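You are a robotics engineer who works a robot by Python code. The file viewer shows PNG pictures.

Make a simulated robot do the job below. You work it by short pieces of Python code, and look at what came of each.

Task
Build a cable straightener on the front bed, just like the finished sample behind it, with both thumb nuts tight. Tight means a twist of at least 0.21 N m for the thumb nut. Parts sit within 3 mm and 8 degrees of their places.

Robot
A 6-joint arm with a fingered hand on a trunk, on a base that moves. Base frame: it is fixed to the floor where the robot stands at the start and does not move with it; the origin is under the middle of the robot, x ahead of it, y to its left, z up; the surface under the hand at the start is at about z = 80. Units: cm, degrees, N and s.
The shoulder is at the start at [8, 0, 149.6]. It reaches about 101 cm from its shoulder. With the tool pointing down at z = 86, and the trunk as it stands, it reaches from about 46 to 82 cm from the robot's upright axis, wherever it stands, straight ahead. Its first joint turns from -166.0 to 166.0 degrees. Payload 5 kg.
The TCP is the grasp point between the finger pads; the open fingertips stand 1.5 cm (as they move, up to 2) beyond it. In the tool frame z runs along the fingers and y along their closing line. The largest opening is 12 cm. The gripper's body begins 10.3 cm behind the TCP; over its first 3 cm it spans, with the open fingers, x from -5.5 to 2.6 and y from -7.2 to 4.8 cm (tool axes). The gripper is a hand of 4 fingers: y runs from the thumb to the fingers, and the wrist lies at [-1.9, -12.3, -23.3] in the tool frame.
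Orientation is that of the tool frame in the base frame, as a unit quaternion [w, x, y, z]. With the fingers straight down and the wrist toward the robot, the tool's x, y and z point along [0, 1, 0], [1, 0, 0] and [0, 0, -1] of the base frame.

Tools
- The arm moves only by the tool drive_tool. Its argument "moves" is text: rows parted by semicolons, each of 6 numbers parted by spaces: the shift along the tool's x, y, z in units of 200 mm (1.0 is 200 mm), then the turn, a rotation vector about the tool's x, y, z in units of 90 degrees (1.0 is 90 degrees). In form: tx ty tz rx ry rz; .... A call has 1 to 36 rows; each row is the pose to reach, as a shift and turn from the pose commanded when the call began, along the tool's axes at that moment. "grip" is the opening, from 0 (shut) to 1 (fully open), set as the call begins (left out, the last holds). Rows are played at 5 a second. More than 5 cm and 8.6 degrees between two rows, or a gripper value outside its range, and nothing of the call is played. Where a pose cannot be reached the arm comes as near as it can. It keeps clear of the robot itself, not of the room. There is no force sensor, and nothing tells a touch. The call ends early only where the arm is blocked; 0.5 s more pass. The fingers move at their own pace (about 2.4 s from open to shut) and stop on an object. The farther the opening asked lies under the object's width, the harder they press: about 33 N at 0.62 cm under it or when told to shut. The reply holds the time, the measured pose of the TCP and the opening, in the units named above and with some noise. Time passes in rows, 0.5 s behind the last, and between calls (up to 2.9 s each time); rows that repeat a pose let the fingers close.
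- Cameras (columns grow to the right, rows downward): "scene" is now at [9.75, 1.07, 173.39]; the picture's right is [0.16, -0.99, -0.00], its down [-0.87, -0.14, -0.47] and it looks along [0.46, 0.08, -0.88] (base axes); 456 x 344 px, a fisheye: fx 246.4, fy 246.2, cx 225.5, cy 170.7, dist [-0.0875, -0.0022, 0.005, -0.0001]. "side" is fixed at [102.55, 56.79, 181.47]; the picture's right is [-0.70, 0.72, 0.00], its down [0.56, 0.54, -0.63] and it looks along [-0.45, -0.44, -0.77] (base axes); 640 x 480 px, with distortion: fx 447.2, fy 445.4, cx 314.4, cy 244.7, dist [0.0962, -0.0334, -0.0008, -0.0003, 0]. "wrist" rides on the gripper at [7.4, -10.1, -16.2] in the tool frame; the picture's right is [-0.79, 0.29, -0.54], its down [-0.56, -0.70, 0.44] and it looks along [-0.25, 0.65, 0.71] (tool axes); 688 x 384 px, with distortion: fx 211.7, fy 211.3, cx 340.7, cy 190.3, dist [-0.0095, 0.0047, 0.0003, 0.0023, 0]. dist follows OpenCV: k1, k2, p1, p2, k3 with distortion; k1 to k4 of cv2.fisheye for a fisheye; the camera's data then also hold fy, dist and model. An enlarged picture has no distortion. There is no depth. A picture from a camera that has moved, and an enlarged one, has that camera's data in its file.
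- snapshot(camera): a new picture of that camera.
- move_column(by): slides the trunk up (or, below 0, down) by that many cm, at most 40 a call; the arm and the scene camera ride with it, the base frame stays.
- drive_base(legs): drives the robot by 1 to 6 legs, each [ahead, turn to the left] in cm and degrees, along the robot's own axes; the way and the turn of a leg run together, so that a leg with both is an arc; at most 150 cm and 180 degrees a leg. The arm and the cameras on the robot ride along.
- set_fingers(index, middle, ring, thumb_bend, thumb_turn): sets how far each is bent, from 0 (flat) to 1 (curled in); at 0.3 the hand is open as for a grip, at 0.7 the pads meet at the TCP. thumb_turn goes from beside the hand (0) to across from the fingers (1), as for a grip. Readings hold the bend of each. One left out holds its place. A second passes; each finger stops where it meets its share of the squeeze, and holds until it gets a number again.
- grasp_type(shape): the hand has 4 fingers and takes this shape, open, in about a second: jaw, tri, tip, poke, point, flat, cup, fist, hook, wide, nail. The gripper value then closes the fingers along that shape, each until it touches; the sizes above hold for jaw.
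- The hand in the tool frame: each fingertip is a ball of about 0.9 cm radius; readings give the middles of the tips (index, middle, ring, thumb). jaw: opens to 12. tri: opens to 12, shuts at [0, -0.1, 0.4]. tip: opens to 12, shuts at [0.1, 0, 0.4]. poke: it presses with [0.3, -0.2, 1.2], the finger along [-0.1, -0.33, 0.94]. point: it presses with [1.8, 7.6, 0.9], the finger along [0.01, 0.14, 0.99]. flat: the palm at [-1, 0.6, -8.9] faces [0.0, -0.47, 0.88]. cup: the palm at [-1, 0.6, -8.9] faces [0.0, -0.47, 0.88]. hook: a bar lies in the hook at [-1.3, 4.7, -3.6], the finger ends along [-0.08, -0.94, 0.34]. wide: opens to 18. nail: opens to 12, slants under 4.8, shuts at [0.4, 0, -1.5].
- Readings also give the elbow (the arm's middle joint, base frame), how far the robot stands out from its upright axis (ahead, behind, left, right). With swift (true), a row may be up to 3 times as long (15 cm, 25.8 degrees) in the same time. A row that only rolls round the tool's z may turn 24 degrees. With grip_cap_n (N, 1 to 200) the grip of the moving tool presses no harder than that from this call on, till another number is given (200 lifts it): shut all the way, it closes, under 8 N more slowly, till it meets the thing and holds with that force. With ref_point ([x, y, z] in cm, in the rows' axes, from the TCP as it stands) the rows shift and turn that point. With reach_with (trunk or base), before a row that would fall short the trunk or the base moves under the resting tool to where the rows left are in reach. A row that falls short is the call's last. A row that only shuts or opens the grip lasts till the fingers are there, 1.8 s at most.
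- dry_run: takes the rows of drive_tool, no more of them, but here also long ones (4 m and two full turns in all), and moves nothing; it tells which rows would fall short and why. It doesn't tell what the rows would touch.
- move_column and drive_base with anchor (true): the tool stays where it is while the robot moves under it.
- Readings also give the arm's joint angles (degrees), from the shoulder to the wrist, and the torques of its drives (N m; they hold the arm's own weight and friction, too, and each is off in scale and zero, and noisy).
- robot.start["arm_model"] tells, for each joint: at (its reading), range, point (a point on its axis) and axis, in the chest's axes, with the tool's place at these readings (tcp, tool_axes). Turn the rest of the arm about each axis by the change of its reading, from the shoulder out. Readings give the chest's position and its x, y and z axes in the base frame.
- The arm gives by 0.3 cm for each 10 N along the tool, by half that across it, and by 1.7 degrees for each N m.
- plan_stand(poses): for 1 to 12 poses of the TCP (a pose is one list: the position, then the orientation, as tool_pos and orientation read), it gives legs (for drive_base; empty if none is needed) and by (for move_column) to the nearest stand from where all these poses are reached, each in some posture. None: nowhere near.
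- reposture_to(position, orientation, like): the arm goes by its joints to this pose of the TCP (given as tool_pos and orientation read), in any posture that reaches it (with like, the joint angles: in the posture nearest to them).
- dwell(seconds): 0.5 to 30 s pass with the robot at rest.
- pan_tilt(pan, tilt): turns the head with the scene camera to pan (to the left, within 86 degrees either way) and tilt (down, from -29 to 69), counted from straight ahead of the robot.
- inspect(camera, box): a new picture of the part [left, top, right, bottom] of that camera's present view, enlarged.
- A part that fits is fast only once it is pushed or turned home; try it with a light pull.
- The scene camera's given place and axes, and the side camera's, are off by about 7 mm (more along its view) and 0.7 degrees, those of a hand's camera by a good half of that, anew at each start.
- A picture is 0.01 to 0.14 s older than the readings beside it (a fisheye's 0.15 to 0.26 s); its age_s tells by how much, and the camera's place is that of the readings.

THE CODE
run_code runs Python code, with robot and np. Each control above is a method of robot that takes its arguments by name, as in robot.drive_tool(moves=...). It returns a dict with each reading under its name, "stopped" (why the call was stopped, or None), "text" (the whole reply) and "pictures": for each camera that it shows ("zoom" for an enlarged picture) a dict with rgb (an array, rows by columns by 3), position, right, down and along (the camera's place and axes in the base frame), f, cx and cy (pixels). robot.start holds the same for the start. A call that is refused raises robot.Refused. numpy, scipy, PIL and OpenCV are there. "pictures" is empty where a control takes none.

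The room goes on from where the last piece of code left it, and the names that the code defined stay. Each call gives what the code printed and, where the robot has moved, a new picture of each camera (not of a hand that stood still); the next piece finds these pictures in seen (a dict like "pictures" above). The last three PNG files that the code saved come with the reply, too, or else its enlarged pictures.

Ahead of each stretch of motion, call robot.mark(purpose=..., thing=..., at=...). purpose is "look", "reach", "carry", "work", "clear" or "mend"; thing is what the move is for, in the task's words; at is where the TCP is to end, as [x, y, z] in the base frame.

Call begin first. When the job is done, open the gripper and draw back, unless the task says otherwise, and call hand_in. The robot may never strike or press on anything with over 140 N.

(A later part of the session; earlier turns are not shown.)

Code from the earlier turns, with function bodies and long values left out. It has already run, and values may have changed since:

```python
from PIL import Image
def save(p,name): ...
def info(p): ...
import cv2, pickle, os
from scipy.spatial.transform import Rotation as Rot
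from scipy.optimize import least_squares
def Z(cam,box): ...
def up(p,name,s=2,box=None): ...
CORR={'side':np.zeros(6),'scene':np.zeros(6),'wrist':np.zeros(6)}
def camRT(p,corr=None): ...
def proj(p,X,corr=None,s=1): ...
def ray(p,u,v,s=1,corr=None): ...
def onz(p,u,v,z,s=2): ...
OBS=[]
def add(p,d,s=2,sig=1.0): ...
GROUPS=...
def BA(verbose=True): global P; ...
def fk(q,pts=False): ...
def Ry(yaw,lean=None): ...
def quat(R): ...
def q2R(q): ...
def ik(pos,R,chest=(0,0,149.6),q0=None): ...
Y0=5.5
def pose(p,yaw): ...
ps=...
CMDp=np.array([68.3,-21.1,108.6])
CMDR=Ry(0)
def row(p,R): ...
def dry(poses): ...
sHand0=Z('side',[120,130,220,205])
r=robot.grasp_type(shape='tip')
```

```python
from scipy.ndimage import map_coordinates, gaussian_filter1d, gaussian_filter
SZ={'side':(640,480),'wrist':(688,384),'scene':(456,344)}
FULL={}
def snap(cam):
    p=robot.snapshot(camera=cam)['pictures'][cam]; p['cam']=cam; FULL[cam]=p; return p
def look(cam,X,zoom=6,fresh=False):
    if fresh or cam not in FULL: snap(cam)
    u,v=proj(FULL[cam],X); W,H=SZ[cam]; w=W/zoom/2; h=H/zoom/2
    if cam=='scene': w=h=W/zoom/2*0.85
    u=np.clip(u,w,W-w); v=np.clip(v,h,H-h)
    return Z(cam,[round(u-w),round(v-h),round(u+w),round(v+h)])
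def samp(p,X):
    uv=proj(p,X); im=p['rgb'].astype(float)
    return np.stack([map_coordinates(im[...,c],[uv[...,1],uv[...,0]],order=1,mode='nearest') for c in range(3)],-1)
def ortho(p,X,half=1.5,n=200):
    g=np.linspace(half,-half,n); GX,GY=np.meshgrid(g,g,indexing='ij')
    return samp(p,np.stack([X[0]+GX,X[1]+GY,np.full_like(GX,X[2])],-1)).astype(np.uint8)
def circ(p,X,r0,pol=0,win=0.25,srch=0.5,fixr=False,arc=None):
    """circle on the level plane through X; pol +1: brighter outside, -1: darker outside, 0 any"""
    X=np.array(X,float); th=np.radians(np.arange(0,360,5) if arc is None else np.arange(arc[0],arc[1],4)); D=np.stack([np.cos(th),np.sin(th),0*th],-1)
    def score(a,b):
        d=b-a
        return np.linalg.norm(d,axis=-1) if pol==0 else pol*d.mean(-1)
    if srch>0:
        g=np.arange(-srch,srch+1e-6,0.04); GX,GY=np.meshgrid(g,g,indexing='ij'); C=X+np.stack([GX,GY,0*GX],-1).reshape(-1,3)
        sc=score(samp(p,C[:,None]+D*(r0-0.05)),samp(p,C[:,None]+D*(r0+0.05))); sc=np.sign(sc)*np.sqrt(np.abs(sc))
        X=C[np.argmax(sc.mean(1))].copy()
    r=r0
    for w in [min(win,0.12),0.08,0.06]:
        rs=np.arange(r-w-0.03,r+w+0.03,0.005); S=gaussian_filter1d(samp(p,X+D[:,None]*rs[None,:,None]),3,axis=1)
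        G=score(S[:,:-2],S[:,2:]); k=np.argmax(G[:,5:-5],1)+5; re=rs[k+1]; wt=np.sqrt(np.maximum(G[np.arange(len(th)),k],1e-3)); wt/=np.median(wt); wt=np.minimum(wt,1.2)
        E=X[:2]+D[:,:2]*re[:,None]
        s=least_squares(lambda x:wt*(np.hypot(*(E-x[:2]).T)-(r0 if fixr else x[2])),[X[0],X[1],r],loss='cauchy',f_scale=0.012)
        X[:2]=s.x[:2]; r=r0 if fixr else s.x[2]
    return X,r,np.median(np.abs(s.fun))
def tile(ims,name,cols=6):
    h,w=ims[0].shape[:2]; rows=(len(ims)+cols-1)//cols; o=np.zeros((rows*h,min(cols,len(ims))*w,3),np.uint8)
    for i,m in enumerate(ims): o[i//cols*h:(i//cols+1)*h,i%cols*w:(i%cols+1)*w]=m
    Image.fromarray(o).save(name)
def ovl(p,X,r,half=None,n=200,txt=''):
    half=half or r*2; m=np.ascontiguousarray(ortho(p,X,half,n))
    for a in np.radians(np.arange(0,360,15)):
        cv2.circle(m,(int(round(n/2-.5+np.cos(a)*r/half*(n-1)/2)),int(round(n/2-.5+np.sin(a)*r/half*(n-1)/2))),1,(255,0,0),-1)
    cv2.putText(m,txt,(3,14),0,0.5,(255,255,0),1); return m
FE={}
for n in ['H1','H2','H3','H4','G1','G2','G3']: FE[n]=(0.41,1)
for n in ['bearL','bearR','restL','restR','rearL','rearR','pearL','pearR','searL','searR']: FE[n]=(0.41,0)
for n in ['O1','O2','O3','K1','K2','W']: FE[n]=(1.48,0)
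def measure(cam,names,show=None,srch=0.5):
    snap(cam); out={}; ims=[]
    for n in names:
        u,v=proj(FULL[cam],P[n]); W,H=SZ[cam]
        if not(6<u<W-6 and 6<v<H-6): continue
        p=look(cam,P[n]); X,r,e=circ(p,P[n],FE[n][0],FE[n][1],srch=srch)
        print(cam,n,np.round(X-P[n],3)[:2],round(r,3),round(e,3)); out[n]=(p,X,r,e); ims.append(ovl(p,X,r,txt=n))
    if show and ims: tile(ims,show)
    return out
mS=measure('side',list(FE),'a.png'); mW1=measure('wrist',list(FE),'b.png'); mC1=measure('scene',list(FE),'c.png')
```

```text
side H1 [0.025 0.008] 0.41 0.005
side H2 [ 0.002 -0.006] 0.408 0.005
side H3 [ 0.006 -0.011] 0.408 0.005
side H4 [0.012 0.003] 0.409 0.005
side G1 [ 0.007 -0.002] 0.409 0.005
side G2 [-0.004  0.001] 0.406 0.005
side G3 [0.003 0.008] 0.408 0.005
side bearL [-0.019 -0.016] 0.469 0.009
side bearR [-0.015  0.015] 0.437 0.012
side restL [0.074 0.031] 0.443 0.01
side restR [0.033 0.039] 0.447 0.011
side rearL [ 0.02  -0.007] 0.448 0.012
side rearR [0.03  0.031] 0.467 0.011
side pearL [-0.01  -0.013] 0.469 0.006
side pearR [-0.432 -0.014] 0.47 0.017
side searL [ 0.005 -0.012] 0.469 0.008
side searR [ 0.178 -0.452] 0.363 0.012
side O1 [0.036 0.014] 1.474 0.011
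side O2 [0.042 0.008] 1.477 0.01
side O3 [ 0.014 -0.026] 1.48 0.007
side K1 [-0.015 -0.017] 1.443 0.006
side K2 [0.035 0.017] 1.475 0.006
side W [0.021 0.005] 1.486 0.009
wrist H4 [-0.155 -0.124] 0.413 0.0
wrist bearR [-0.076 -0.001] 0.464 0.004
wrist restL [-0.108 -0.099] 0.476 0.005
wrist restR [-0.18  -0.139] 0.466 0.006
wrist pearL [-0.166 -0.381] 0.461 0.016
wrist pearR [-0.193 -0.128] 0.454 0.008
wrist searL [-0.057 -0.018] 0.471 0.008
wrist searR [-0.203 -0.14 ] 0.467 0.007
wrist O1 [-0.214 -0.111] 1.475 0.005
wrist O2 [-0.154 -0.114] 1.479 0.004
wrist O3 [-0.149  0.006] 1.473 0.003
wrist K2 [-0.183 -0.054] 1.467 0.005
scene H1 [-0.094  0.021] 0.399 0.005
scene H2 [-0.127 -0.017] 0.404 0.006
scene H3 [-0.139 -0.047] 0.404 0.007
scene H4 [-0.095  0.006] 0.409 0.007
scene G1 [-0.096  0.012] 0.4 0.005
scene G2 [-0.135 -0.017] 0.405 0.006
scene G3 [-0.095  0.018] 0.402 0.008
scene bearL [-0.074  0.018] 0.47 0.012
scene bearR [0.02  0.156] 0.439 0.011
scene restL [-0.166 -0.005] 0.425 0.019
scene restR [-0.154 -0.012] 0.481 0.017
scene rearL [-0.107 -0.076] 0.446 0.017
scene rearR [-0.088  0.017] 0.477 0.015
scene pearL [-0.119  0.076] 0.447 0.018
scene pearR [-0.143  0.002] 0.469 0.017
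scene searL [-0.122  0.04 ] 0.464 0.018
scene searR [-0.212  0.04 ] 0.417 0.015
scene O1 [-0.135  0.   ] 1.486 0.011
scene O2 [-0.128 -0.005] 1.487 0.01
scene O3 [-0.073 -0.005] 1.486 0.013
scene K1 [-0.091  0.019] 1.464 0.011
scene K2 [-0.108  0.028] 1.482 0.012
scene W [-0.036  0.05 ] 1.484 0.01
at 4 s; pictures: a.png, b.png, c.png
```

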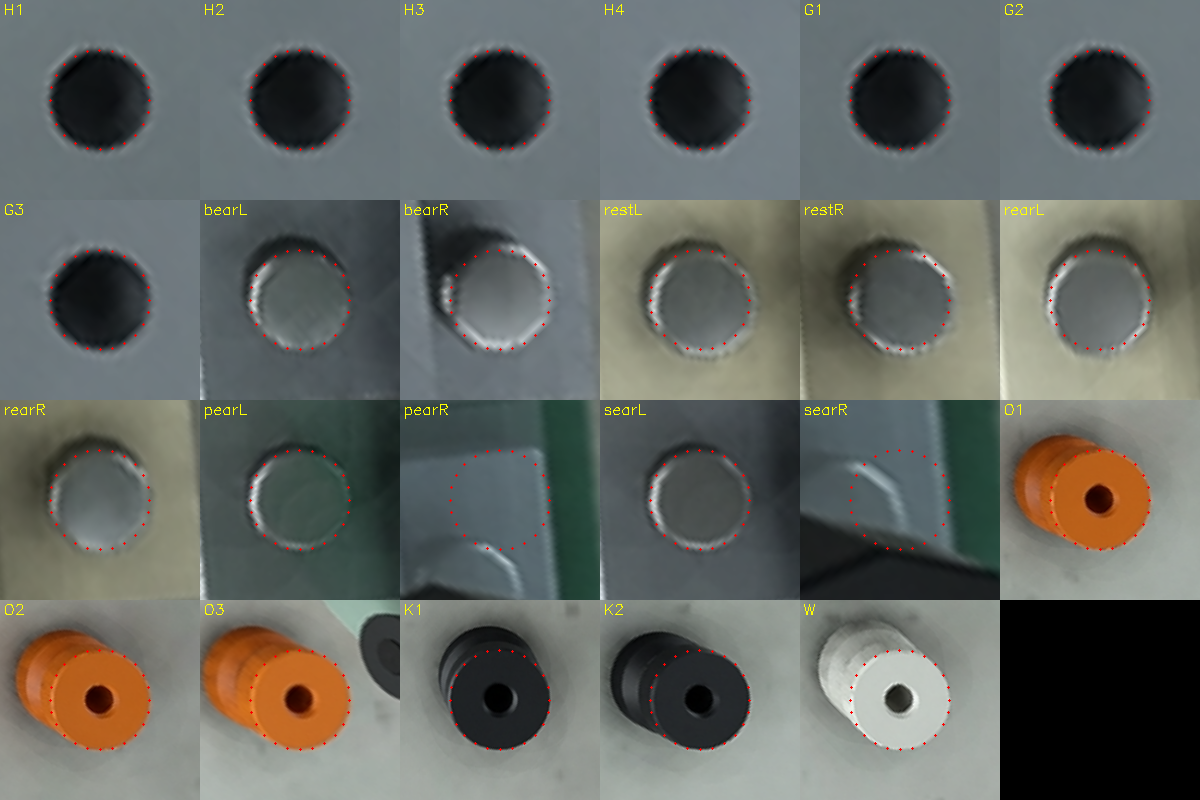

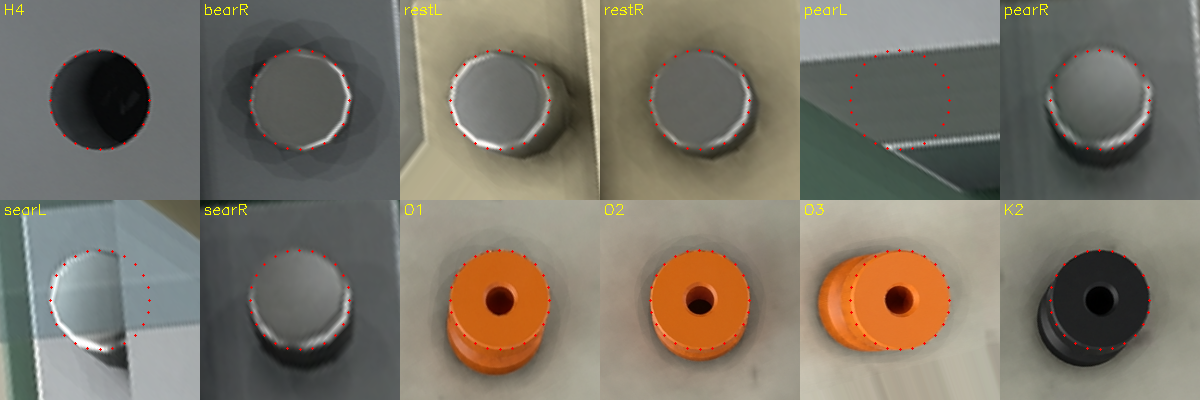

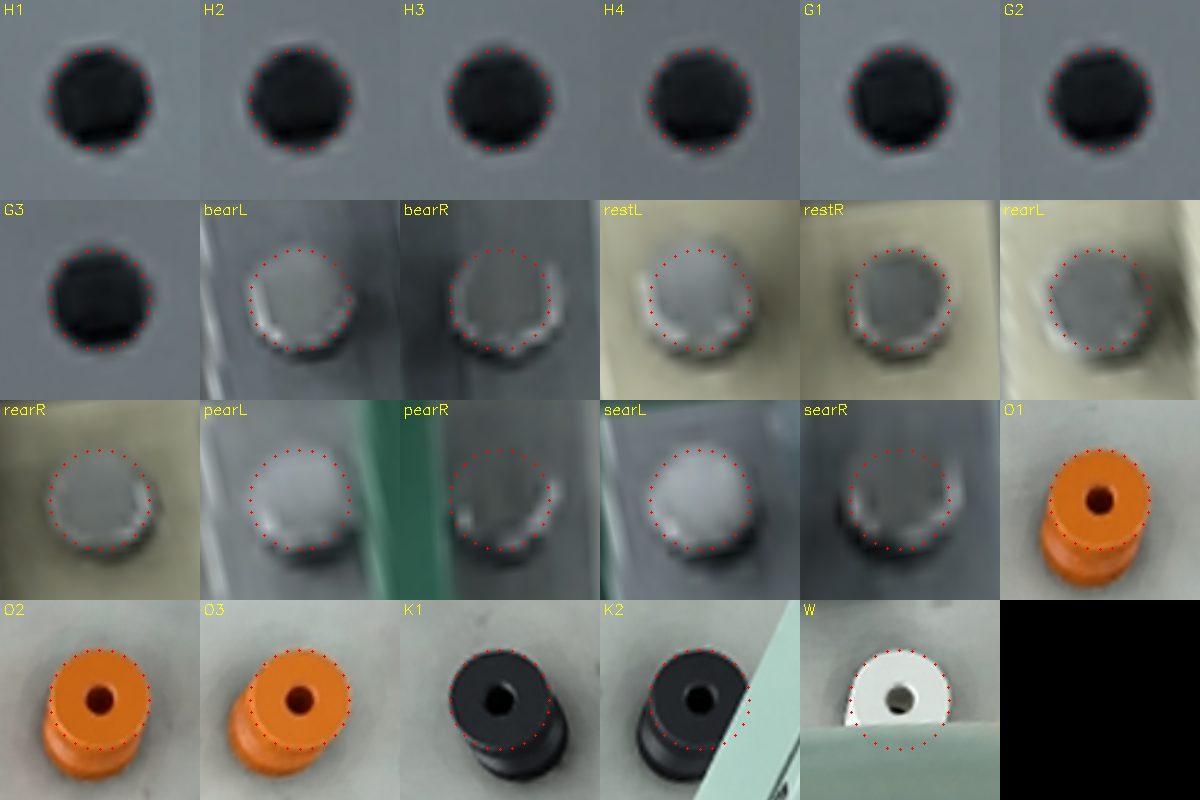

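```python
def addm(m,skip=(),sigcm=None):
    for n,(p,X,r,e) in m.items():
        if n in skip: continue
        u,v=proj(p,X); d=np.linalg.norm(X-np.array(p['position']))
        s=(0.008 if n[0] in 'HG' else 0.02) if sigcm is None else sigcm
        OBS.append((p,n,u,v,max(0.35,np.linalg.norm(proj(p,X+[s,0,0])-[u,v]))))
addm(mS,skip=('pearR','searR')); addm(mW1,skip=('pearL','searL')); addm(mC1,skip=('bearR','K2','W','searR'))
from scipy.sparse import lil_matrix
VIEW={}
def vkey(p): return (p['cam'],)+tuple(np.round(p['position'],2))+tuple(np.round(p['along'],4))
def BA(verbose=True):
    global P
    names=sorted({o[1] for o in OBS}); idx={n:i for i,n in enumerate(names)}
    cams=['side','scene','wrist']; views=sorted({vkey(o[0]) for o in OBS}); vi={v:i for i,v in enumerate(views)}
    X0=[P[n] if n in P else onz(*[ (o[0],o[2],o[3]) for o in OBS if o[1]==n][0],82,1) for n in names]
    x0=np.concatenate([np.concatenate([CORR[c] for c in cams]),np.zeros(6*len(views)),np.ravel(X0)]); o0=18+6*len(views)
    ov=np.array([vi[vkey(o[0])] for o in OBS]); on=np.array([idx[o[1]] for o in OBS]); K=np.array([[o[0]['f'],o[0]['cx'],o[0]['cy'],o[2],o[3],o[4]] for o in OBS])
    vp={vkey(o[0]):o[0] for o in OBS}; RT=[camRT(vp[v],np.zeros(6)) for v in views]; R0=np.array([a for a,b in RT]); t0=np.array([b for a,b in RT]); vc=np.array([cams.index(v[0]) for v in views])
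    vs=np.array([{'side':[.002]*3+[.002]*3,'scene':[.04]*3+[.03]*3,'wrist':[.04]*3+[.06]*3}[v[0]] for v in views])
    pr=np.array([.45,.45,.7,.45,.45,.45]*2+[.25,.25,.4,.25,.25,.25])
    GI=[[idx[n] for n in g if n in idx] for g in GROUPS]
    def res(x):
        V=x[18:o0].reshape(-1,6); C=x[:18].reshape(3,6)[vc]+V; X=x[o0:].reshape(-1,3)
        t=t0+np.einsum('vij,vj->vi',R0,C[:,:3]); R=R0@Rot.from_rotvec(np.radians(C[:,3:])).as_matrix()
        q=np.einsum('oi,oij->oj',X[on]-t[ov],R[ov])
        e=(K[:,:1]*q[:,:2]/q[:,2:]+K[:,1:3]-K[:,3:5])/K[:,5:6]
        e=np.sign(e)*np.sqrt(8*(np.sqrt(1+e*e/4)-1)+1e-18)
        return np.concatenate([e.ravel(),x[:18]/pr,(V/vs).ravel(),(X[:,2]-82)/30]+[(X[g,2]-X[g,2].mean())/0.01 for g in GI if g])
    s=least_squares(res,x0,method='lm')
    for i,c in enumerate(cams): CORR[c]=s.x[6*i:6*i+6]
    for v in views: VIEW[v]=s.x[18+6*vi[v]:24+6*vi[v]]
    for n in names: P[n]=s.x[o0:].reshape(-1,3)[idx[n]]
    r=s.fun[:2*len(OBS)].reshape(-1,2); sd=np.sqrt(np.diag(np.linalg.inv(s.jac.T@s.jac)))
    if verbose:
        print({c:np.round(CORR[c],2) for c in cams}); print('rms',np.sqrt((r**2).mean()),'sd wrist',np.round(sd[12:18],2),'sd H2',np.round(sd[o0+3*idx['H2']:][:3],3))
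        for v in views: print(v[:4],np.round(VIEW[v],3))
        for o,e in zip(OBS,r):
            if np.hypot(*e)>2.5: print('bad',o[0]['cam'],o[1],np.round(e,1))
BA(); print(P['H2'],P['G2'],P['R1'])

CMDp=np.array([59.07,-21.14,103.54]); CMDR=Ry(0)
LOG=[]; LAST=None
def play(poses,grip=None,cap=None,quiet=False,**kw):
    global CMDp,CMDR,LAST
    for i in range(0,len(poses),36):
        ch=poses[i:i+36]; a=dict(moves='; '.join(row(p,R) for p,R in ch),**kw)
        if grip is not None and i==0: a['grip']=float(grip)
        if cap is not None and i==0: a['grip_cap_n']=float(cap)
        r=robot.drive_tool(**a); LAST=r; FULL.clear()
        for c,p in r['pictures'].items(): p['cam']=c; FULL[c]=p
        CMDp=np.array(ch[-1][0],float); CMDR=ch[-1][1]
        LOG.append((CMDp.copy(),CMDR.copy(),{k:v for k,v in r.items() if k not in('pictures',)}))
        if not quiet or r['stopped']:
            print('t',r['time_s'],'pos',r['tool_pos'],'err',np.round(np.array(r['tool_pos'])-CMDp,2),'rot',np.round(np.degrees(Rot.from_matrix(q2R(r['orientation'])@CMDR.T).as_rotvec()),2),'open',r['opening'],'tips',r['fingertips'][0],r['fingertips'][3],'tq',r['joint torques'])
        if r['stopped']: print('STOPPED',r['stopped'],r['text']); raise RuntimeError('stopped')
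    return r
def path(wps,vmax=4.2,acc=1.3,rmax=7.5,blend=3.0,vend=0.5,start=None):
    """rows through waypoints (pos,R), rounded corners, eased speed"""
    pts=[(CMDp,CMDR) if start is None else start]+[(np.array(p,float),R) for p,R in wps]; R0=pts[0][1]; k=vmax/rmax
    V=np.array([np.concatenate([p,k*np.degrees(Rot.from_matrix(R@R0.T).as_rotvec())]) for p,R in pts])
    def dist(d): return np.maximum(np.linalg.norm(d[...,:3],axis=-1),np.linalg.norm(d[...,3:],axis=-1))
    V=V[[0]+[i for i in range(1,len(V)) if dist(V[i]-V[i-1])>1e-6]]
    if len(V)==1: return [pts[-1]]
    D=[V[0]]
    for i in range(1,len(V)-1):
        l0=dist(V[i]-V[i-1]); l1=dist(V[i+1]-V[i]); b=min(blend,l0/2,l1/2)
        A=V[i]+(V[i-1]-V[i])*b/l0; B=V[i]+(V[i+1]-V[i])*b/l1
        for u in np.linspace(0,1,12): D.append((1-u)**2*A+2*u*(1-u)*V[i]+u*u*B)
    D.append(V[-1]); D=np.array(D); S=np.concatenate([[0],np.cumsum(dist(np.diff(D,axis=0)))]); L=S[-1]
    s=np.linspace(0,L,400); v=np.minimum(vmax,np.minimum(np.sqrt(vend**2+2*acc*s),np.sqrt(vend**2+2*acc*(L-s))))
    T=np.concatenate([[0],np.cumsum(np.diff(s)/((v[1:]+v[:-1])/2))]); n=max(1,int(np.ceil(T[-1])))
    out=[]
    for si in np.interp(np.linspace(0,T[-1],n+1)[1:],T,s):
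        x=np.array([np.interp(si,S,D[:,j]) for j in range(6)]); out.append((x[:3],Rot.from_rotvec(np.radians(x[3:]/k)).as_matrix()@R0))
    return out
robot.mark(purpose='reach',thing='first pin in the rack',at=[40.1,36.9,84])
play(path([([50,2,95],Ry(5.5))]),grip=0.25)
print(LAST['text'])
mW2=measure('wrist',list(FE),'b.png')
```

```text
{'side': array([ 0.04,  0.19,  0.01, -0.41, -0.08,  0.4 ]), 'scene': array([-0.35, -0.21, -0.77,  0.34, -0.52,  0.3 ]), 'wrist': array([ 0.06,  0.13,  0.22,  0.02,  0.17, -0.47])}
rms 0.4582461216773542 sd wrist [0.2  0.21 0.3  0.13 0.12 0.12] sd H2 [0.241 0.213 0.341]
('scene', np.float64(0.51), np.float64(1.07), np.float64(168.48)) [ 0.002 -0.003  0.001  0.005  0.002  0.001]
('scene', np.float64(9.75), np.float64(1.07), np.float64(173.39)) [-0.005  0.001 -0.004 -0.004 -0.004  0.   ]
('side', np.float64(102.55), np.float64(56.79), np.float64(181.47)) [ 0.  0.  0. -0. -0.  0.]
('wrist', np.float64(48.98), np.float64(-13.83), np.float64(119.79)) [-0.006 -0.026  0.007  0.026  0.001  0.015]
('wrist', np.float64(58.27), np.float64(-13.7), np.float64(124.74)) [ 0.008  0.029 -0.005 -0.025  0.009 -0.042]
[47.49105779  8.47227895 82.1360847 ] [44.73967822  5.79831113 82.13441096] [40.06747663 36.91730699 83.58364631]
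t 5.9 pos [49.97, 2.1, 94.94] err [-0.03  0.1  -0.06] rot [-0.24 -0.09 -0.39] open 2.91 tips [0.07, 2.43, 0.47] [0.02, -2.57, 0.36] tq [1.23, 14.18, -0.77, 9.81, 0.36, 1.5, 0.02]
time_s: 5.9
tool_pos: [49.97, 2.1, 94.94]
orientation: [0.002, 0.675, 0.738, -0.001]
opening: 2.91
shape: tip
bend: [0.6, 0.93, 0.95, 0.61, 1.0]
fingertips: [[0.07, 2.43, 0.47], [-1.12, -0.33, -5.63], [-3.27, -0.75, -6.53], [0.02, -2.57, 0.36]]
joint angles: [1.2, 5.5, 0.0, 114.8, 3.7, -83.3, -5.7]
joint torques: [1.23, 14.18, -0.77, 9.81, 0.36, 1.5, 0.02]
elbow: [6.64, -0.14, 104.31]
joints allow a turn about the tool's z of: [80.0, -80.0]
trunk travel left (down, up): [-72.5, 11.5]
robot x, y, heading: [-9.18, 0.19, -0.1]
stands out: [64.5, 29.6, 33.8, 33.8]
chest position: [-9.31, -0.11, 144.59]
chest axes: [[1.0, -0.0001, 0.0], [0.0001, 1.0, 0.0], [0.0, 0.0, 1.0]]
head pan, tilt: [9.2, 61.9]
wrist H1 [-0.04   0.045] 0.414 0.0
wrist H2 [-0.032  0.069] 0.412 0.0
wrist H3 [-0.026  0.088] 0.413 0.0
wrist H4 [-0.022  0.105] 0.413 0.0
wrist G1 [-0.037  0.05 ] 0.414 0.0
wrist G2 [-0.019  0.074] 0.413 0.0
wrist G3 [-0.033  0.081] 0.413 0.0
wrist bearL [0.011 0.105] 0.469 0.006
wrist bearR [0.068 0.157] 0.471 0.011
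wrist restL [-0.114  0.027] 0.457 0.009
wrist restR [-0.459  0.308] 0.299 0.021
wrist rearR [-0.041  0.06 ] 0.477 0.01
wrist pearL [-0.324  0.464] 0.4 0.028
wrist pearR [-0.481 -0.325] 0.494 0.021
wrist searL [-0.167 -0.008] 0.475 0.007
wrist searR [-0.398 -0.244] 0.371 0.03
wrist O1 [-0.085 -0.196] 1.491 0.026
wrist O2 [-0.457 -0.457] 1.506 0.027
wrist K1 [-0.015  0.081] 1.434 0.004
wrist K2 [-0.15   0.369] 1.477 0.006
at 6 s; pictures: scene, wrist, side, b.png
```

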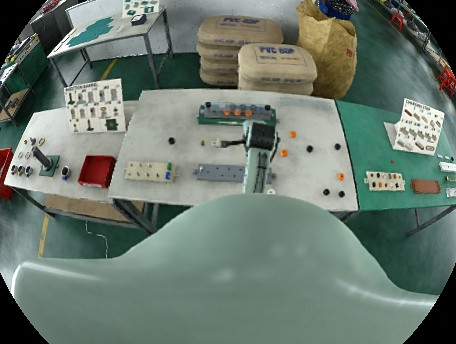

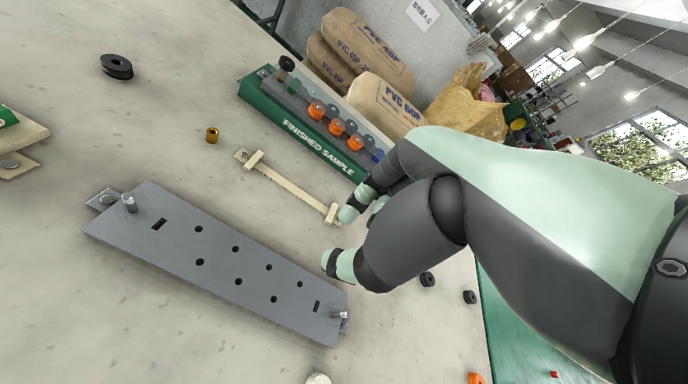

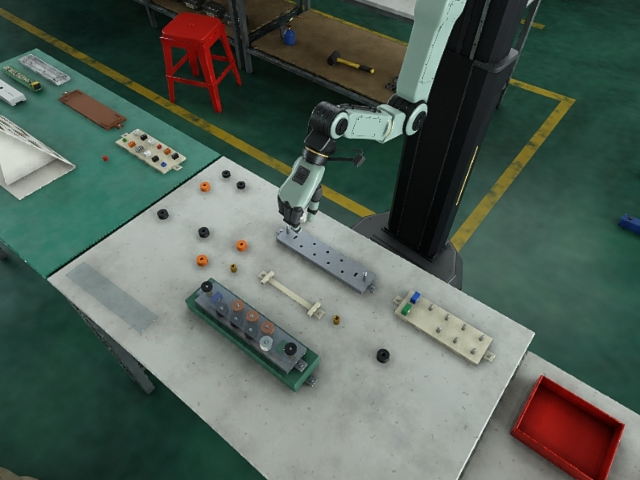

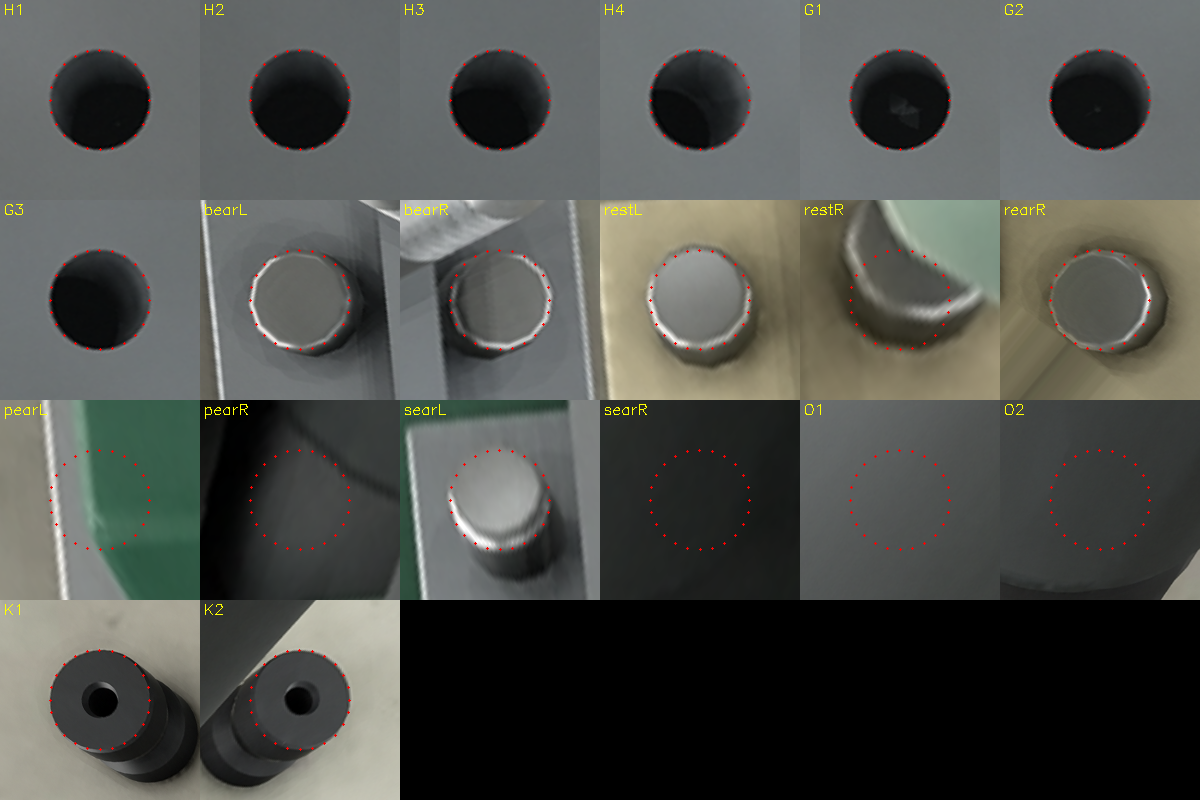

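```python
addm(mW2,skip=('pearL','pearR','restR','searR','O1','O2','K2'))
BA(); print(P['H2'],P['G2'],P['R1'])
def tcp(r=None):
    r=r or LAST; return np.array(r['tool_pos']),q2R(r['orientation'])
def tips(r=None):
    r=r or LAST; p,R=tcp(r); return p+np.array(r['fingertips'])@R.T
def draw(p,items,name=None,s=2):
    im=np.ascontiguousarray(np.array(Image.fromarray(p['rgb']).resize((int(p['rgb'].shape[1]*s),int(p['rgb'].shape[0]*s)),Image.BICUBIC)))
    for X,col in items:
        for uv in np.atleast_2d(proj(p,X,s=s)):
            cv2.circle(im,(int(round(uv[0])),int(round(uv[1]))),1,col,-1)
    if name: Image.fromarray(im).save(name)
    return im
def ball(p,C,r):
    _,t=camRT(p); d=C-t; L=np.linalg.norm(d); d/=L; a=np.cross(d,[0,0,1]); a/=np.linalg.norm(a); b=np.cross(d,a); th=np.radians(np.arange(0,360,8))[:,None]
    return C+r*(a*np.cos(th)+b*np.sin(th))
def ring(C,r,n=36):
    th=np.linspace(0,2*np.pi,n,endpoint=False); return np.array(C)+r*np.stack([np.cos(th),np.sin(th),0*th],-1)
T=tips()
for cam,nm,zm in [('wrist','a.png',4),('side','b.png',6)]:
    p=look(cam,tcp()[0],zm); draw(p,[(ball(p,T[0],.9),(255,0,0)),(ball(p,T[3],.9),(255,0,0)),(T,(255,0,0))],nm)
```

```text
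{'side': array([-0.05,  0.22, -0.22, -0.43, -0.05,  0.44]), 'scene': array([-0.37, -0.15, -0.87,  0.39, -0.5 ,  0.33]), 'wrist': array([ 0.03,  0.15,  0.2 ,  0.06,  0.33, -0.45])}
rms 0.5027173912651505 sd wrist [0.2  0.2  0.28 0.1  0.08 0.08] sd H2 [0.235 0.203 0.277]
('scene', np.float64(0.51), np.float64(1.07), np.float64(168.48)) [0.    0.002 0.004 0.001 0.    0.002]
('scene', np.float64(9.75), np.float64(1.07), np.float64(173.39)) [-0.003 -0.003 -0.007  0.    -0.003 -0.   ]
('side', np.float64(102.55), np.float64(56.79), np.float64(181.47)) [-0.  0. -0. -0. -0.  0.]
('wrist', np.float64(39.15), np.float64(8.6), np.float64(111.07)) [ 0.011 -0.002 -0.016  0.002  0.051 -0.005]
('wrist', np.float64(48.98), np.float64(-13.83), np.float64(119.79)) [-0.016 -0.019  0.025  0.026 -0.033  0.012]
('wrist', np.float64(58.27), np.float64(-13.7), np.float64(124.74)) [ 0.006  0.025 -0.006 -0.025  0.002 -0.032]
bad side bearR [-0.7  2.6]
[47.54684287  8.4879541  82.03739134] [44.78972217  5.81072549 82.03581276] [40.1271161  36.99975511 83.49212163]
at 6 s; pictures: a.png, b.png
```

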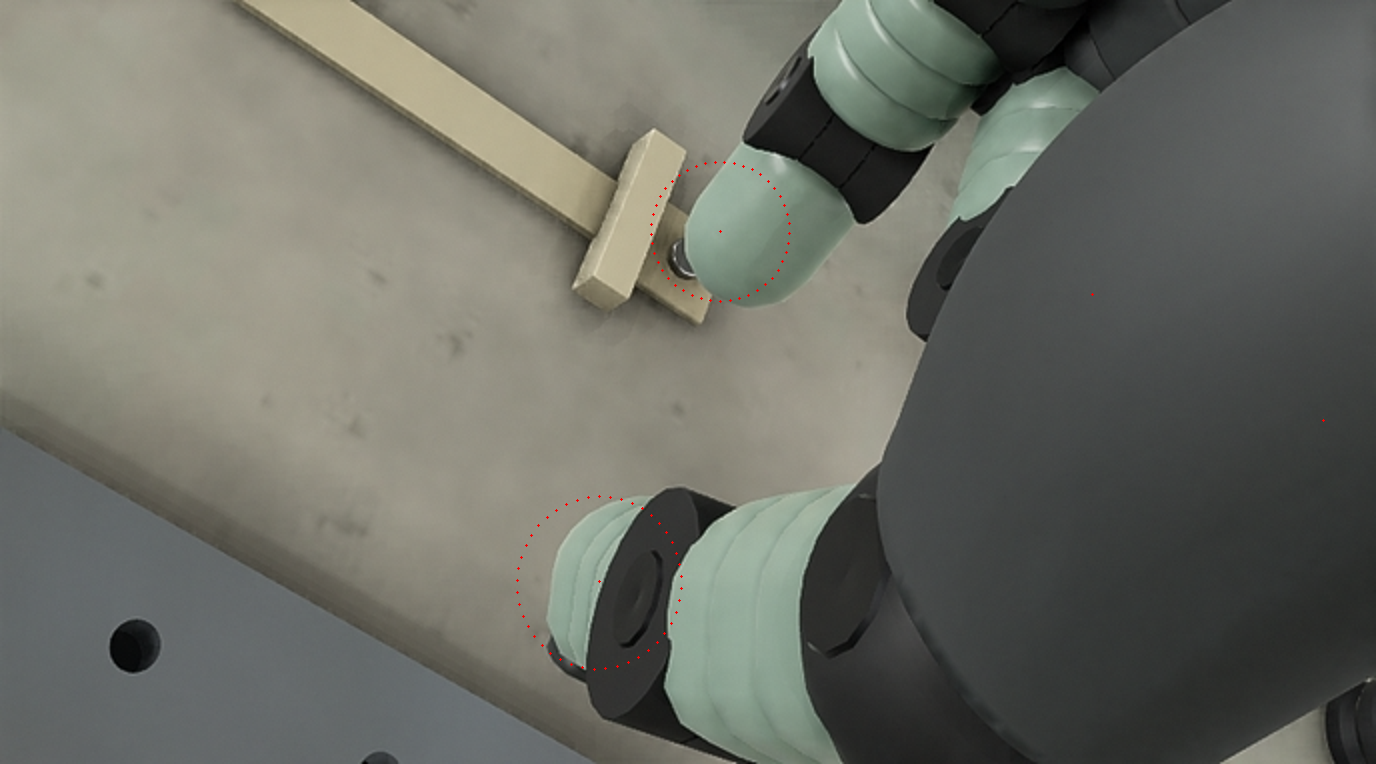

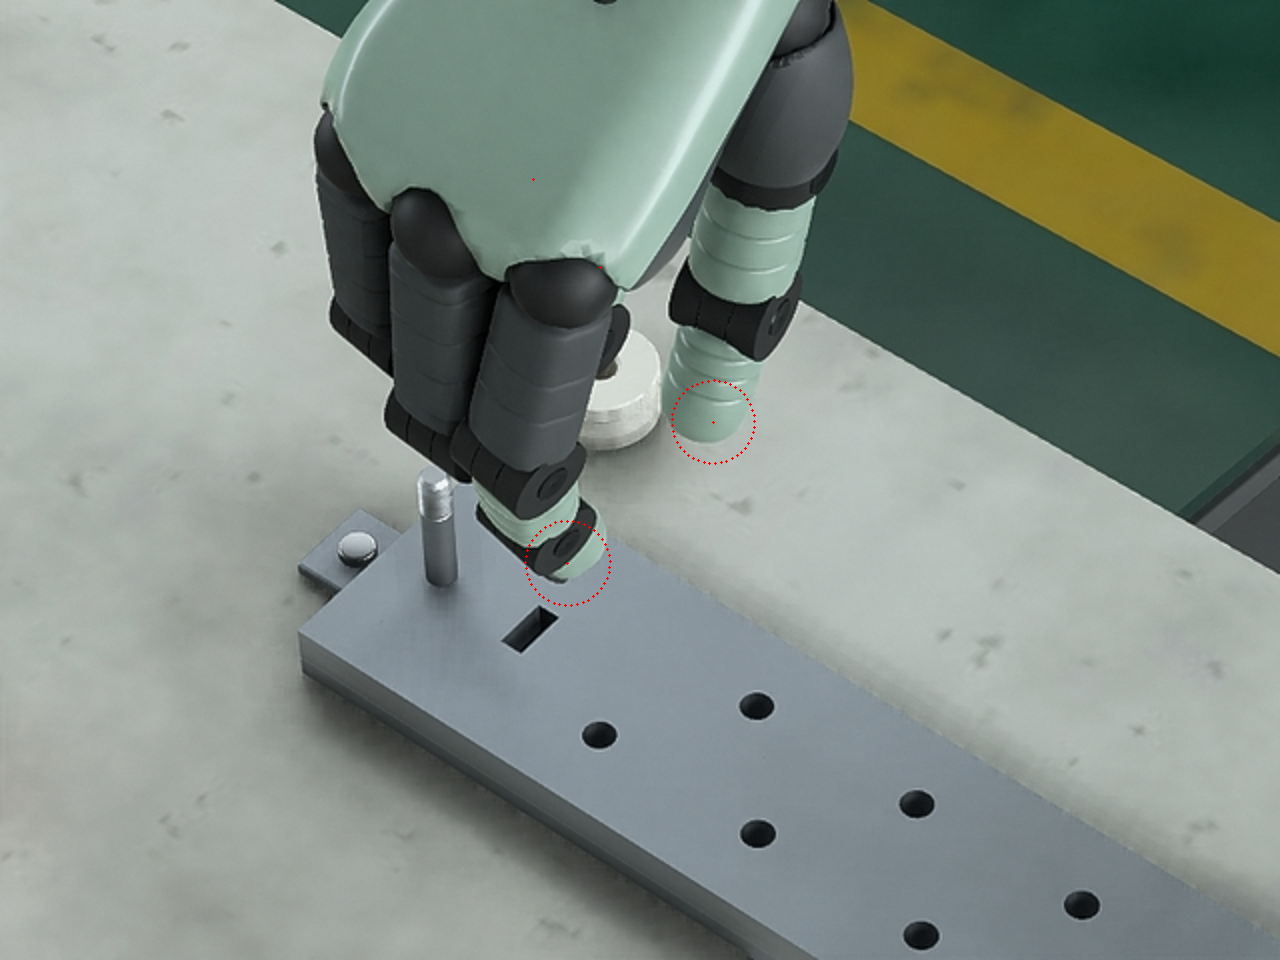

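```python
def fitball(p,C,arc,r0=0.88,name=None,guess=(0,0),fix=True):
    """fit tip silhouette in the plane facing the camera; arc in image degrees (0 right, 90 down)"""
    R,t=camRT(p); d=C-t; d/=np.linalg.norm(d); a=R[:,0]-d*(d@R[:,0]); a/=np.linalg.norm(a); b=np.cross(d,a)
    th=np.radians(np.arange(arc[0],arc[1],4)); c=np.array(guess,float); D=np.stack([np.cos(th),np.sin(th)],-1); r=r0
    for w in [0.2,0.1,0.07]:
        rs=np.arange(r-w,r+w,0.005); Q=c+D[:,None]*rs[None,:,None]
        S=gaussian_filter1d(samp(p,C+Q[...,:1]*a+Q[...,1:]*b),3,axis=1); g=S[...,1]-S[...,0]
        G=np.linalg.norm(S[:,2:]-S[:,:-2],axis=-1)+3*(g[:,:-2]-g[:,2:]); re=rs[np.argmax(G,1)+1]; E=c+D*re[:,None]
        s=least_squares(lambda x:np.hypot(*(E-x[:2]).T)-(r0 if fix else x[2]),[*c,r],loss='cauchy',f_scale=0.02); c=s.x[:2]; r=r0 if fix else s.x[2]
    X=C+c[0]*a+c[1]*b
    if name: draw(p,[(C+E[:,:1]*a+E[:,1:]*b,(0,0,255)),(ball(p,X,r),(255,0,0))],name)
    print('ball',np.round(c,3),round(r,3),np.round(np.median(np.abs(s.fun)),3)); return X
pw=look('wrist',T[0],6); ps=look('side',T[3],6)
Xw=fitball(pw,T[0],(50,200),guess=(0.42,0.08),name='a.png',fix=False); Xs=fitball(ps,T[3],(15,185),guess=(-0.15,-0.45),name='b.png',fix=False)
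T0=tips(robot.start)
Xs0=fitball(sHand0,T0[3],(30,170),guess=(-0.15,-0.45),name='c.png',fix=False)
```

```text
ball [0.399 0.106] 0.868 0.005
ball [-0.175 -0.51 ] 0.964 0.009
ball [-0.006 -0.589] 1.016 0.02
at 6 s; pictures: a.png, b.png, c.png
```

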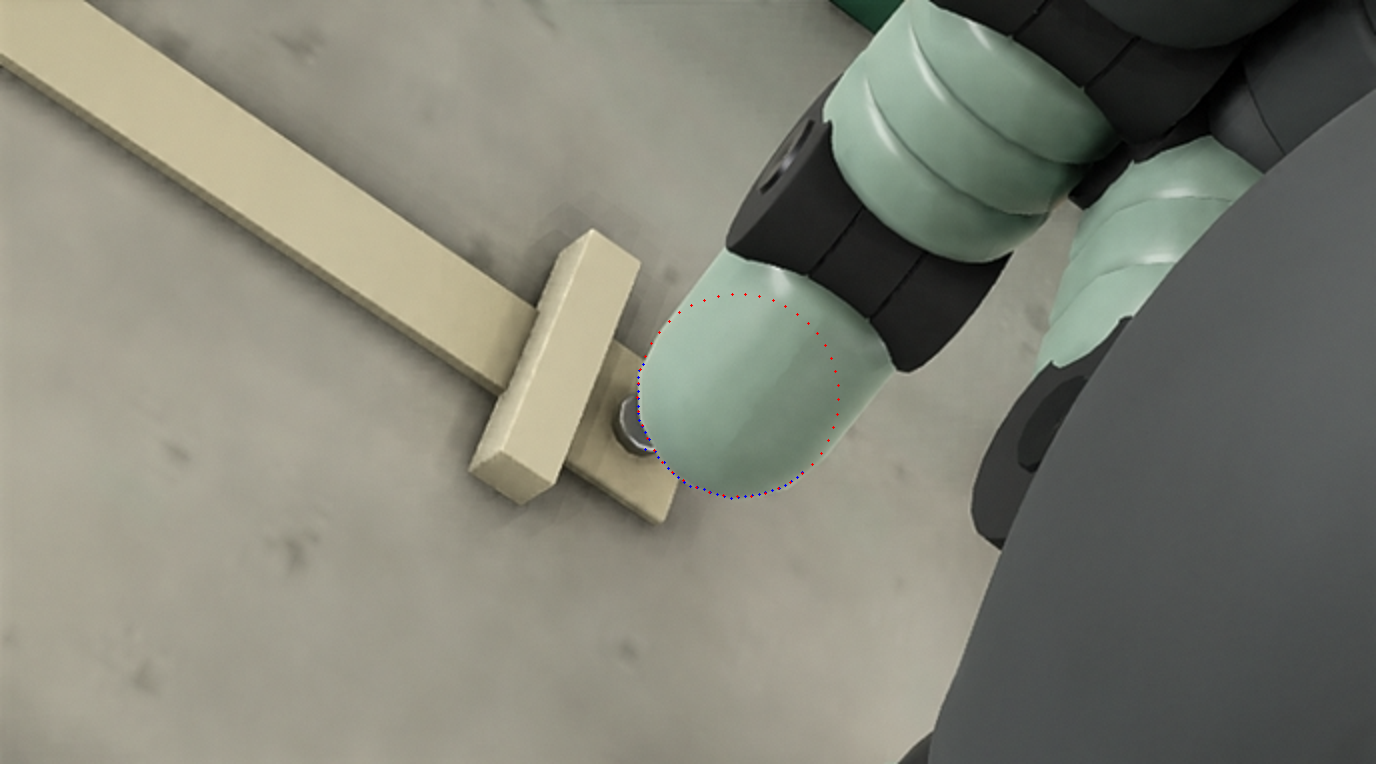

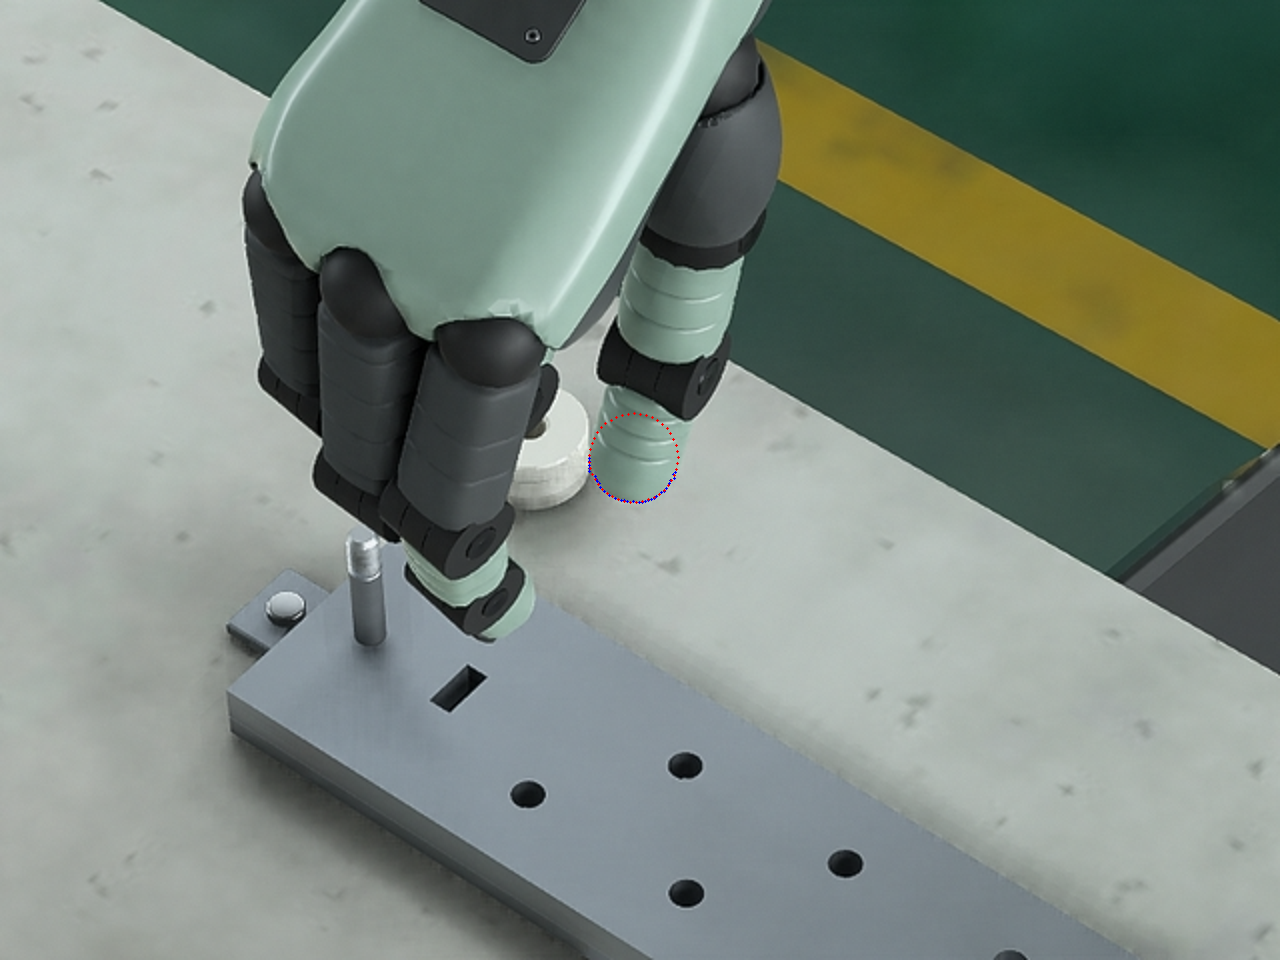

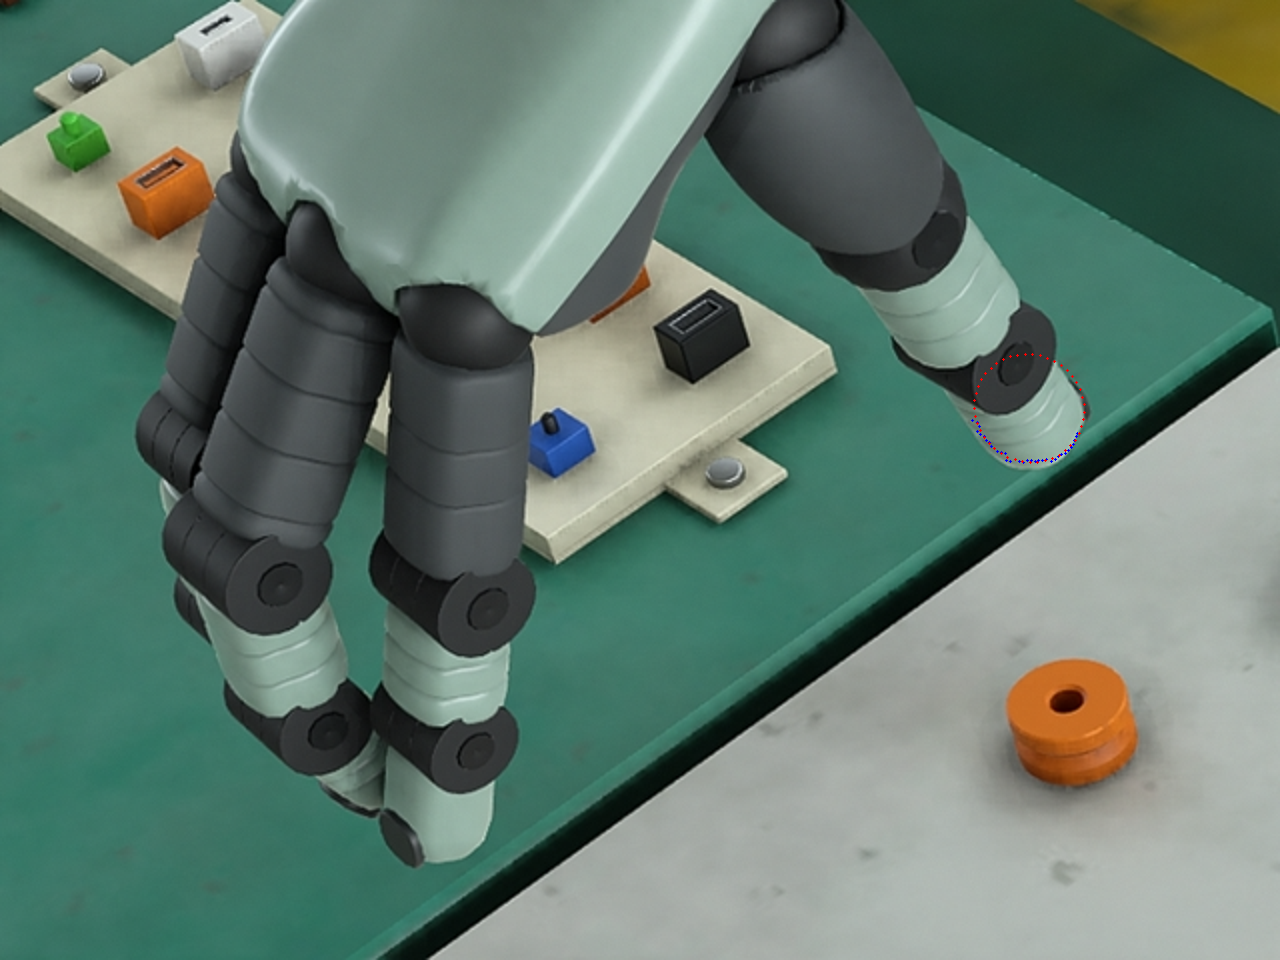

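```python
FIX={}
def addfix(p,Xseen,Xtrue,name,sg=0.05):
    u,v=proj(p,Xseen); OBS.append((p,name,u,v,1.0)); FIX[name]=(np.array(Xtrue),sg); P[name]=np.array(Xtrue)
addfix(pw,Xw,T[0],'tipA'); addfix(ps,Xs,T[3],'tipB',0.06)
def BA(verbose=True):
    global P
    names=sorted({o[1] for o in OBS}); idx={n:i for i,n in enumerate(names)}
    cams=['side','scene','wrist']; views=sorted({vkey(o[0]) for o in OBS}); vi={v:i for i,v in enumerate(views)}
    X0=[P[n] if n in P else onz(*[ (o[0],o[2],o[3]) for o in OBS if o[1]==n][0],82,1) for n in names]
    x0=np.concatenate([np.concatenate([CORR[c] for c in cams]),np.zeros(6*len(views)),np.ravel(X0)]); o0=18+6*len(views)
    ov=np.array([vi[vkey(o[0])] for o in OBS]); on=np.array([idx[o[1]] for o in OBS]); K=np.array([[o[0]['f'],o[0]['cx'],o[0]['cy'],o[2],o[3],o[4]] for o in OBS])
    vp={vkey(o[0]):o[0] for o in OBS}; RT=[camRT(vp[v],np.zeros(6)) for v in views]; R0=np.array([a for a,b in RT]); t0=np.array([b for a,b in RT]); vc=np.array([cams.index(v[0]) for v in views])
    vs=np.array([{'side':[.002]*3+[.002]*3,'scene':[.04]*3+[.03]*3,'wrist':[.03]*3+[.05]*3}[v[0]] for v in views])
    pr=np.array([.5,.5,.9,.5,.5,.5]*2+[.3,.3,.5,.3,.3,.3])
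    GI=[[idx[n] for n in g if n in idx] for g in GROUPS]
    def res(x):
        V=x[18:o0].reshape(-1,6); C=x[:18].reshape(3,6)[vc]+V; X=x[o0:].reshape(-1,3)
        t=t0+np.einsum('vij,vj->vi',R0,C[:,:3]); R=R0@Rot.from_rotvec(np.radians(C[:,3:])).as_matrix()
        q=np.einsum('oi,oij->oj',X[on]-t[ov],R[ov])
        e=(K[:,:1]*q[:,:2]/q[:,2:]+K[:,1:3]-K[:,3:5])/K[:,5:6]
        e=e*np.sqrt(2/(np.sqrt(1+e*e/4)+1))
        return np.concatenate([e.ravel(),x[:18]/pr,(V/vs).ravel(),(X[:,2]-82)/30]+[(X[g,2]-X[g,2].mean())/0.01 for g in GI if g]+[(X[idx[n]]-a)/b for n,(a,b) in FIX.items()])
    s=least_squares(res,x0,method='lm')
    for i,c in enumerate(cams): CORR[c]=s.x[6*i:6*i+6]
    for v in views: VIEW[v]=s.x[18+6*vi[v]:24+6*vi[v]]
    for n in names: P[n]=s.x[o0:].reshape(-1,3)[idx[n]]
    r=s.fun[:2*len(OBS)].reshape(-1,2); sd=np.sqrt(np.diag(np.linalg.inv(s.jac.T@s.jac)))
    if verbose:
        print({c:np.round(CORR[c],2) for c in cams}); print('rms',np.sqrt((r**2).mean()),'sd wrist',np.round(sd[12:18],2),'sd H2',np.round(sd[o0+3*idx['H2']:][:3],3))
        for v in views: print(v[0],np.round(v[1:4],1),np.round(VIEW[v],3))
        for n,(a,b) in FIX.items(): print(n,np.round(P[n]-a,3))
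        for o,e in zip(OBS,r):
            if np.hypot(*e)>2.5: print('bad',o[0]['cam'],o[1],np.round(e,1))
BA()
for n in sorted(P): print(n,np.round(P[n],2))
```

```text
{'side': array([ 0.16,  0.68, -0.26, -0.44, -0.08,  0.42]), 'scene': array([-0.63, -0.07, -0.59,  0.39, -0.52,  0.3 ]), 'wrist': array([-0.37,  0.09,  0.47,  0.09,  0.33, -0.47])}
rms 0.5024252721208802 sd wrist [0.06 0.06 0.09 0.1  0.08 0.07] sd H2 [0.059 0.053 0.082]
scene [  0.5   1.1 168.5] [-0.     0.005  0.005 -0.002  0.001  0.001]
scene [  9.8   1.1 173.4] [-0.004 -0.006 -0.006  0.003 -0.003 -0.   ]
side [102.6  56.8 181.5] [ 0.  0. -0. -0. -0.  0.]
wrist [ 39.2   8.6 111.1] [ 0.    -0.002 -0.012 -0.001  0.031  0.002]
wrist [ 49.  -13.8 119.8] [-0.012 -0.014  0.018  0.026 -0.03   0.012]
wrist [ 58.3 -13.7 124.7] [ 0.008  0.017 -0.004 -0.022  0.008 -0.027]
tipA [ 0.002 -0.001  0.002]
tipB [-0.002 -0.02   0.014]
bad side bearR [-0.7  2.6]
B1 [77.01 16.47 87.41]
B2 [77.49 11.67 87.41]
B3 [77.95  6.88 87.41]
B4 [78.4   2.12 87.41]
F1 [74.27 13.8  87.41]
F2 [74.73  8.99 87.41]
F3 [75.22  4.22 87.41]
G1 [44.42 10.9  81.6 ]
G2 [44.88  6.11 81.6 ]
G3 [45.34  1.33 81.6 ]
H1 [47.18 13.58 81.6 ]
H2 [47.64  8.8  81.6 ]
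H3 [48.09  4.01 81.6 ]
H4 [48.55 -0.77 81.6 ]
K1 [58.47 36.55 81.57]
K2 [ 64.04 -25.62  81.56]
N1 [ 43.85 -39.89  82.  ]
N2 [ 43.9  -32.44  82.  ]
O1 [ 70.77 -17.66  81.56]
O2 [ 59.72 -13.77  81.56]
O3 [ 51.95 -40.72  81.56]
R1 [40.19 37.35 83.06]
R2 [39.74 41.83 83.06]
R3 [39.31 46.31 83.06]
R4 [38.89 50.79 83.06]
R5 [44.12 42.24 83.06]
R6 [43.69 46.72 83.06]
R7 [43.26 51.2  83.06]
W [40.08 -9.17 81.56]
bearL [44.81 22.41 80.55]
bearR [47.91 -9.93 80.55]
covL [ 91.88 -12.52  80.61]
covR [ 95.33 -38.91  80.61]
pearL [74.4  28.29 80.55]
pearR [ 78.13 -10.02  80.54]
rearL [40.77 54.38 80.54]
rearR [43.13 29.69 80.54]
restL [60.38 17.37 80.53]
restR [62.24 -1.98 80.54]
searL [74.69 25.28 84.61]
searR [77.83 -7.03 84.61]
spL [59.07 22.21 82.06]
spR [66.53 -9.18 82.06]
sstudL [74.96 22.51 89.34]
sstudR [77.53 -4.21 89.34]
studL [45.07 19.62 85.25]
studR [47.62 -7.1  85.25]
tipA [52.39  2.38 94.47]
tipB [47.41  1.87 94.59]
at 6 s; pictures: none, as the robot has not moved
```

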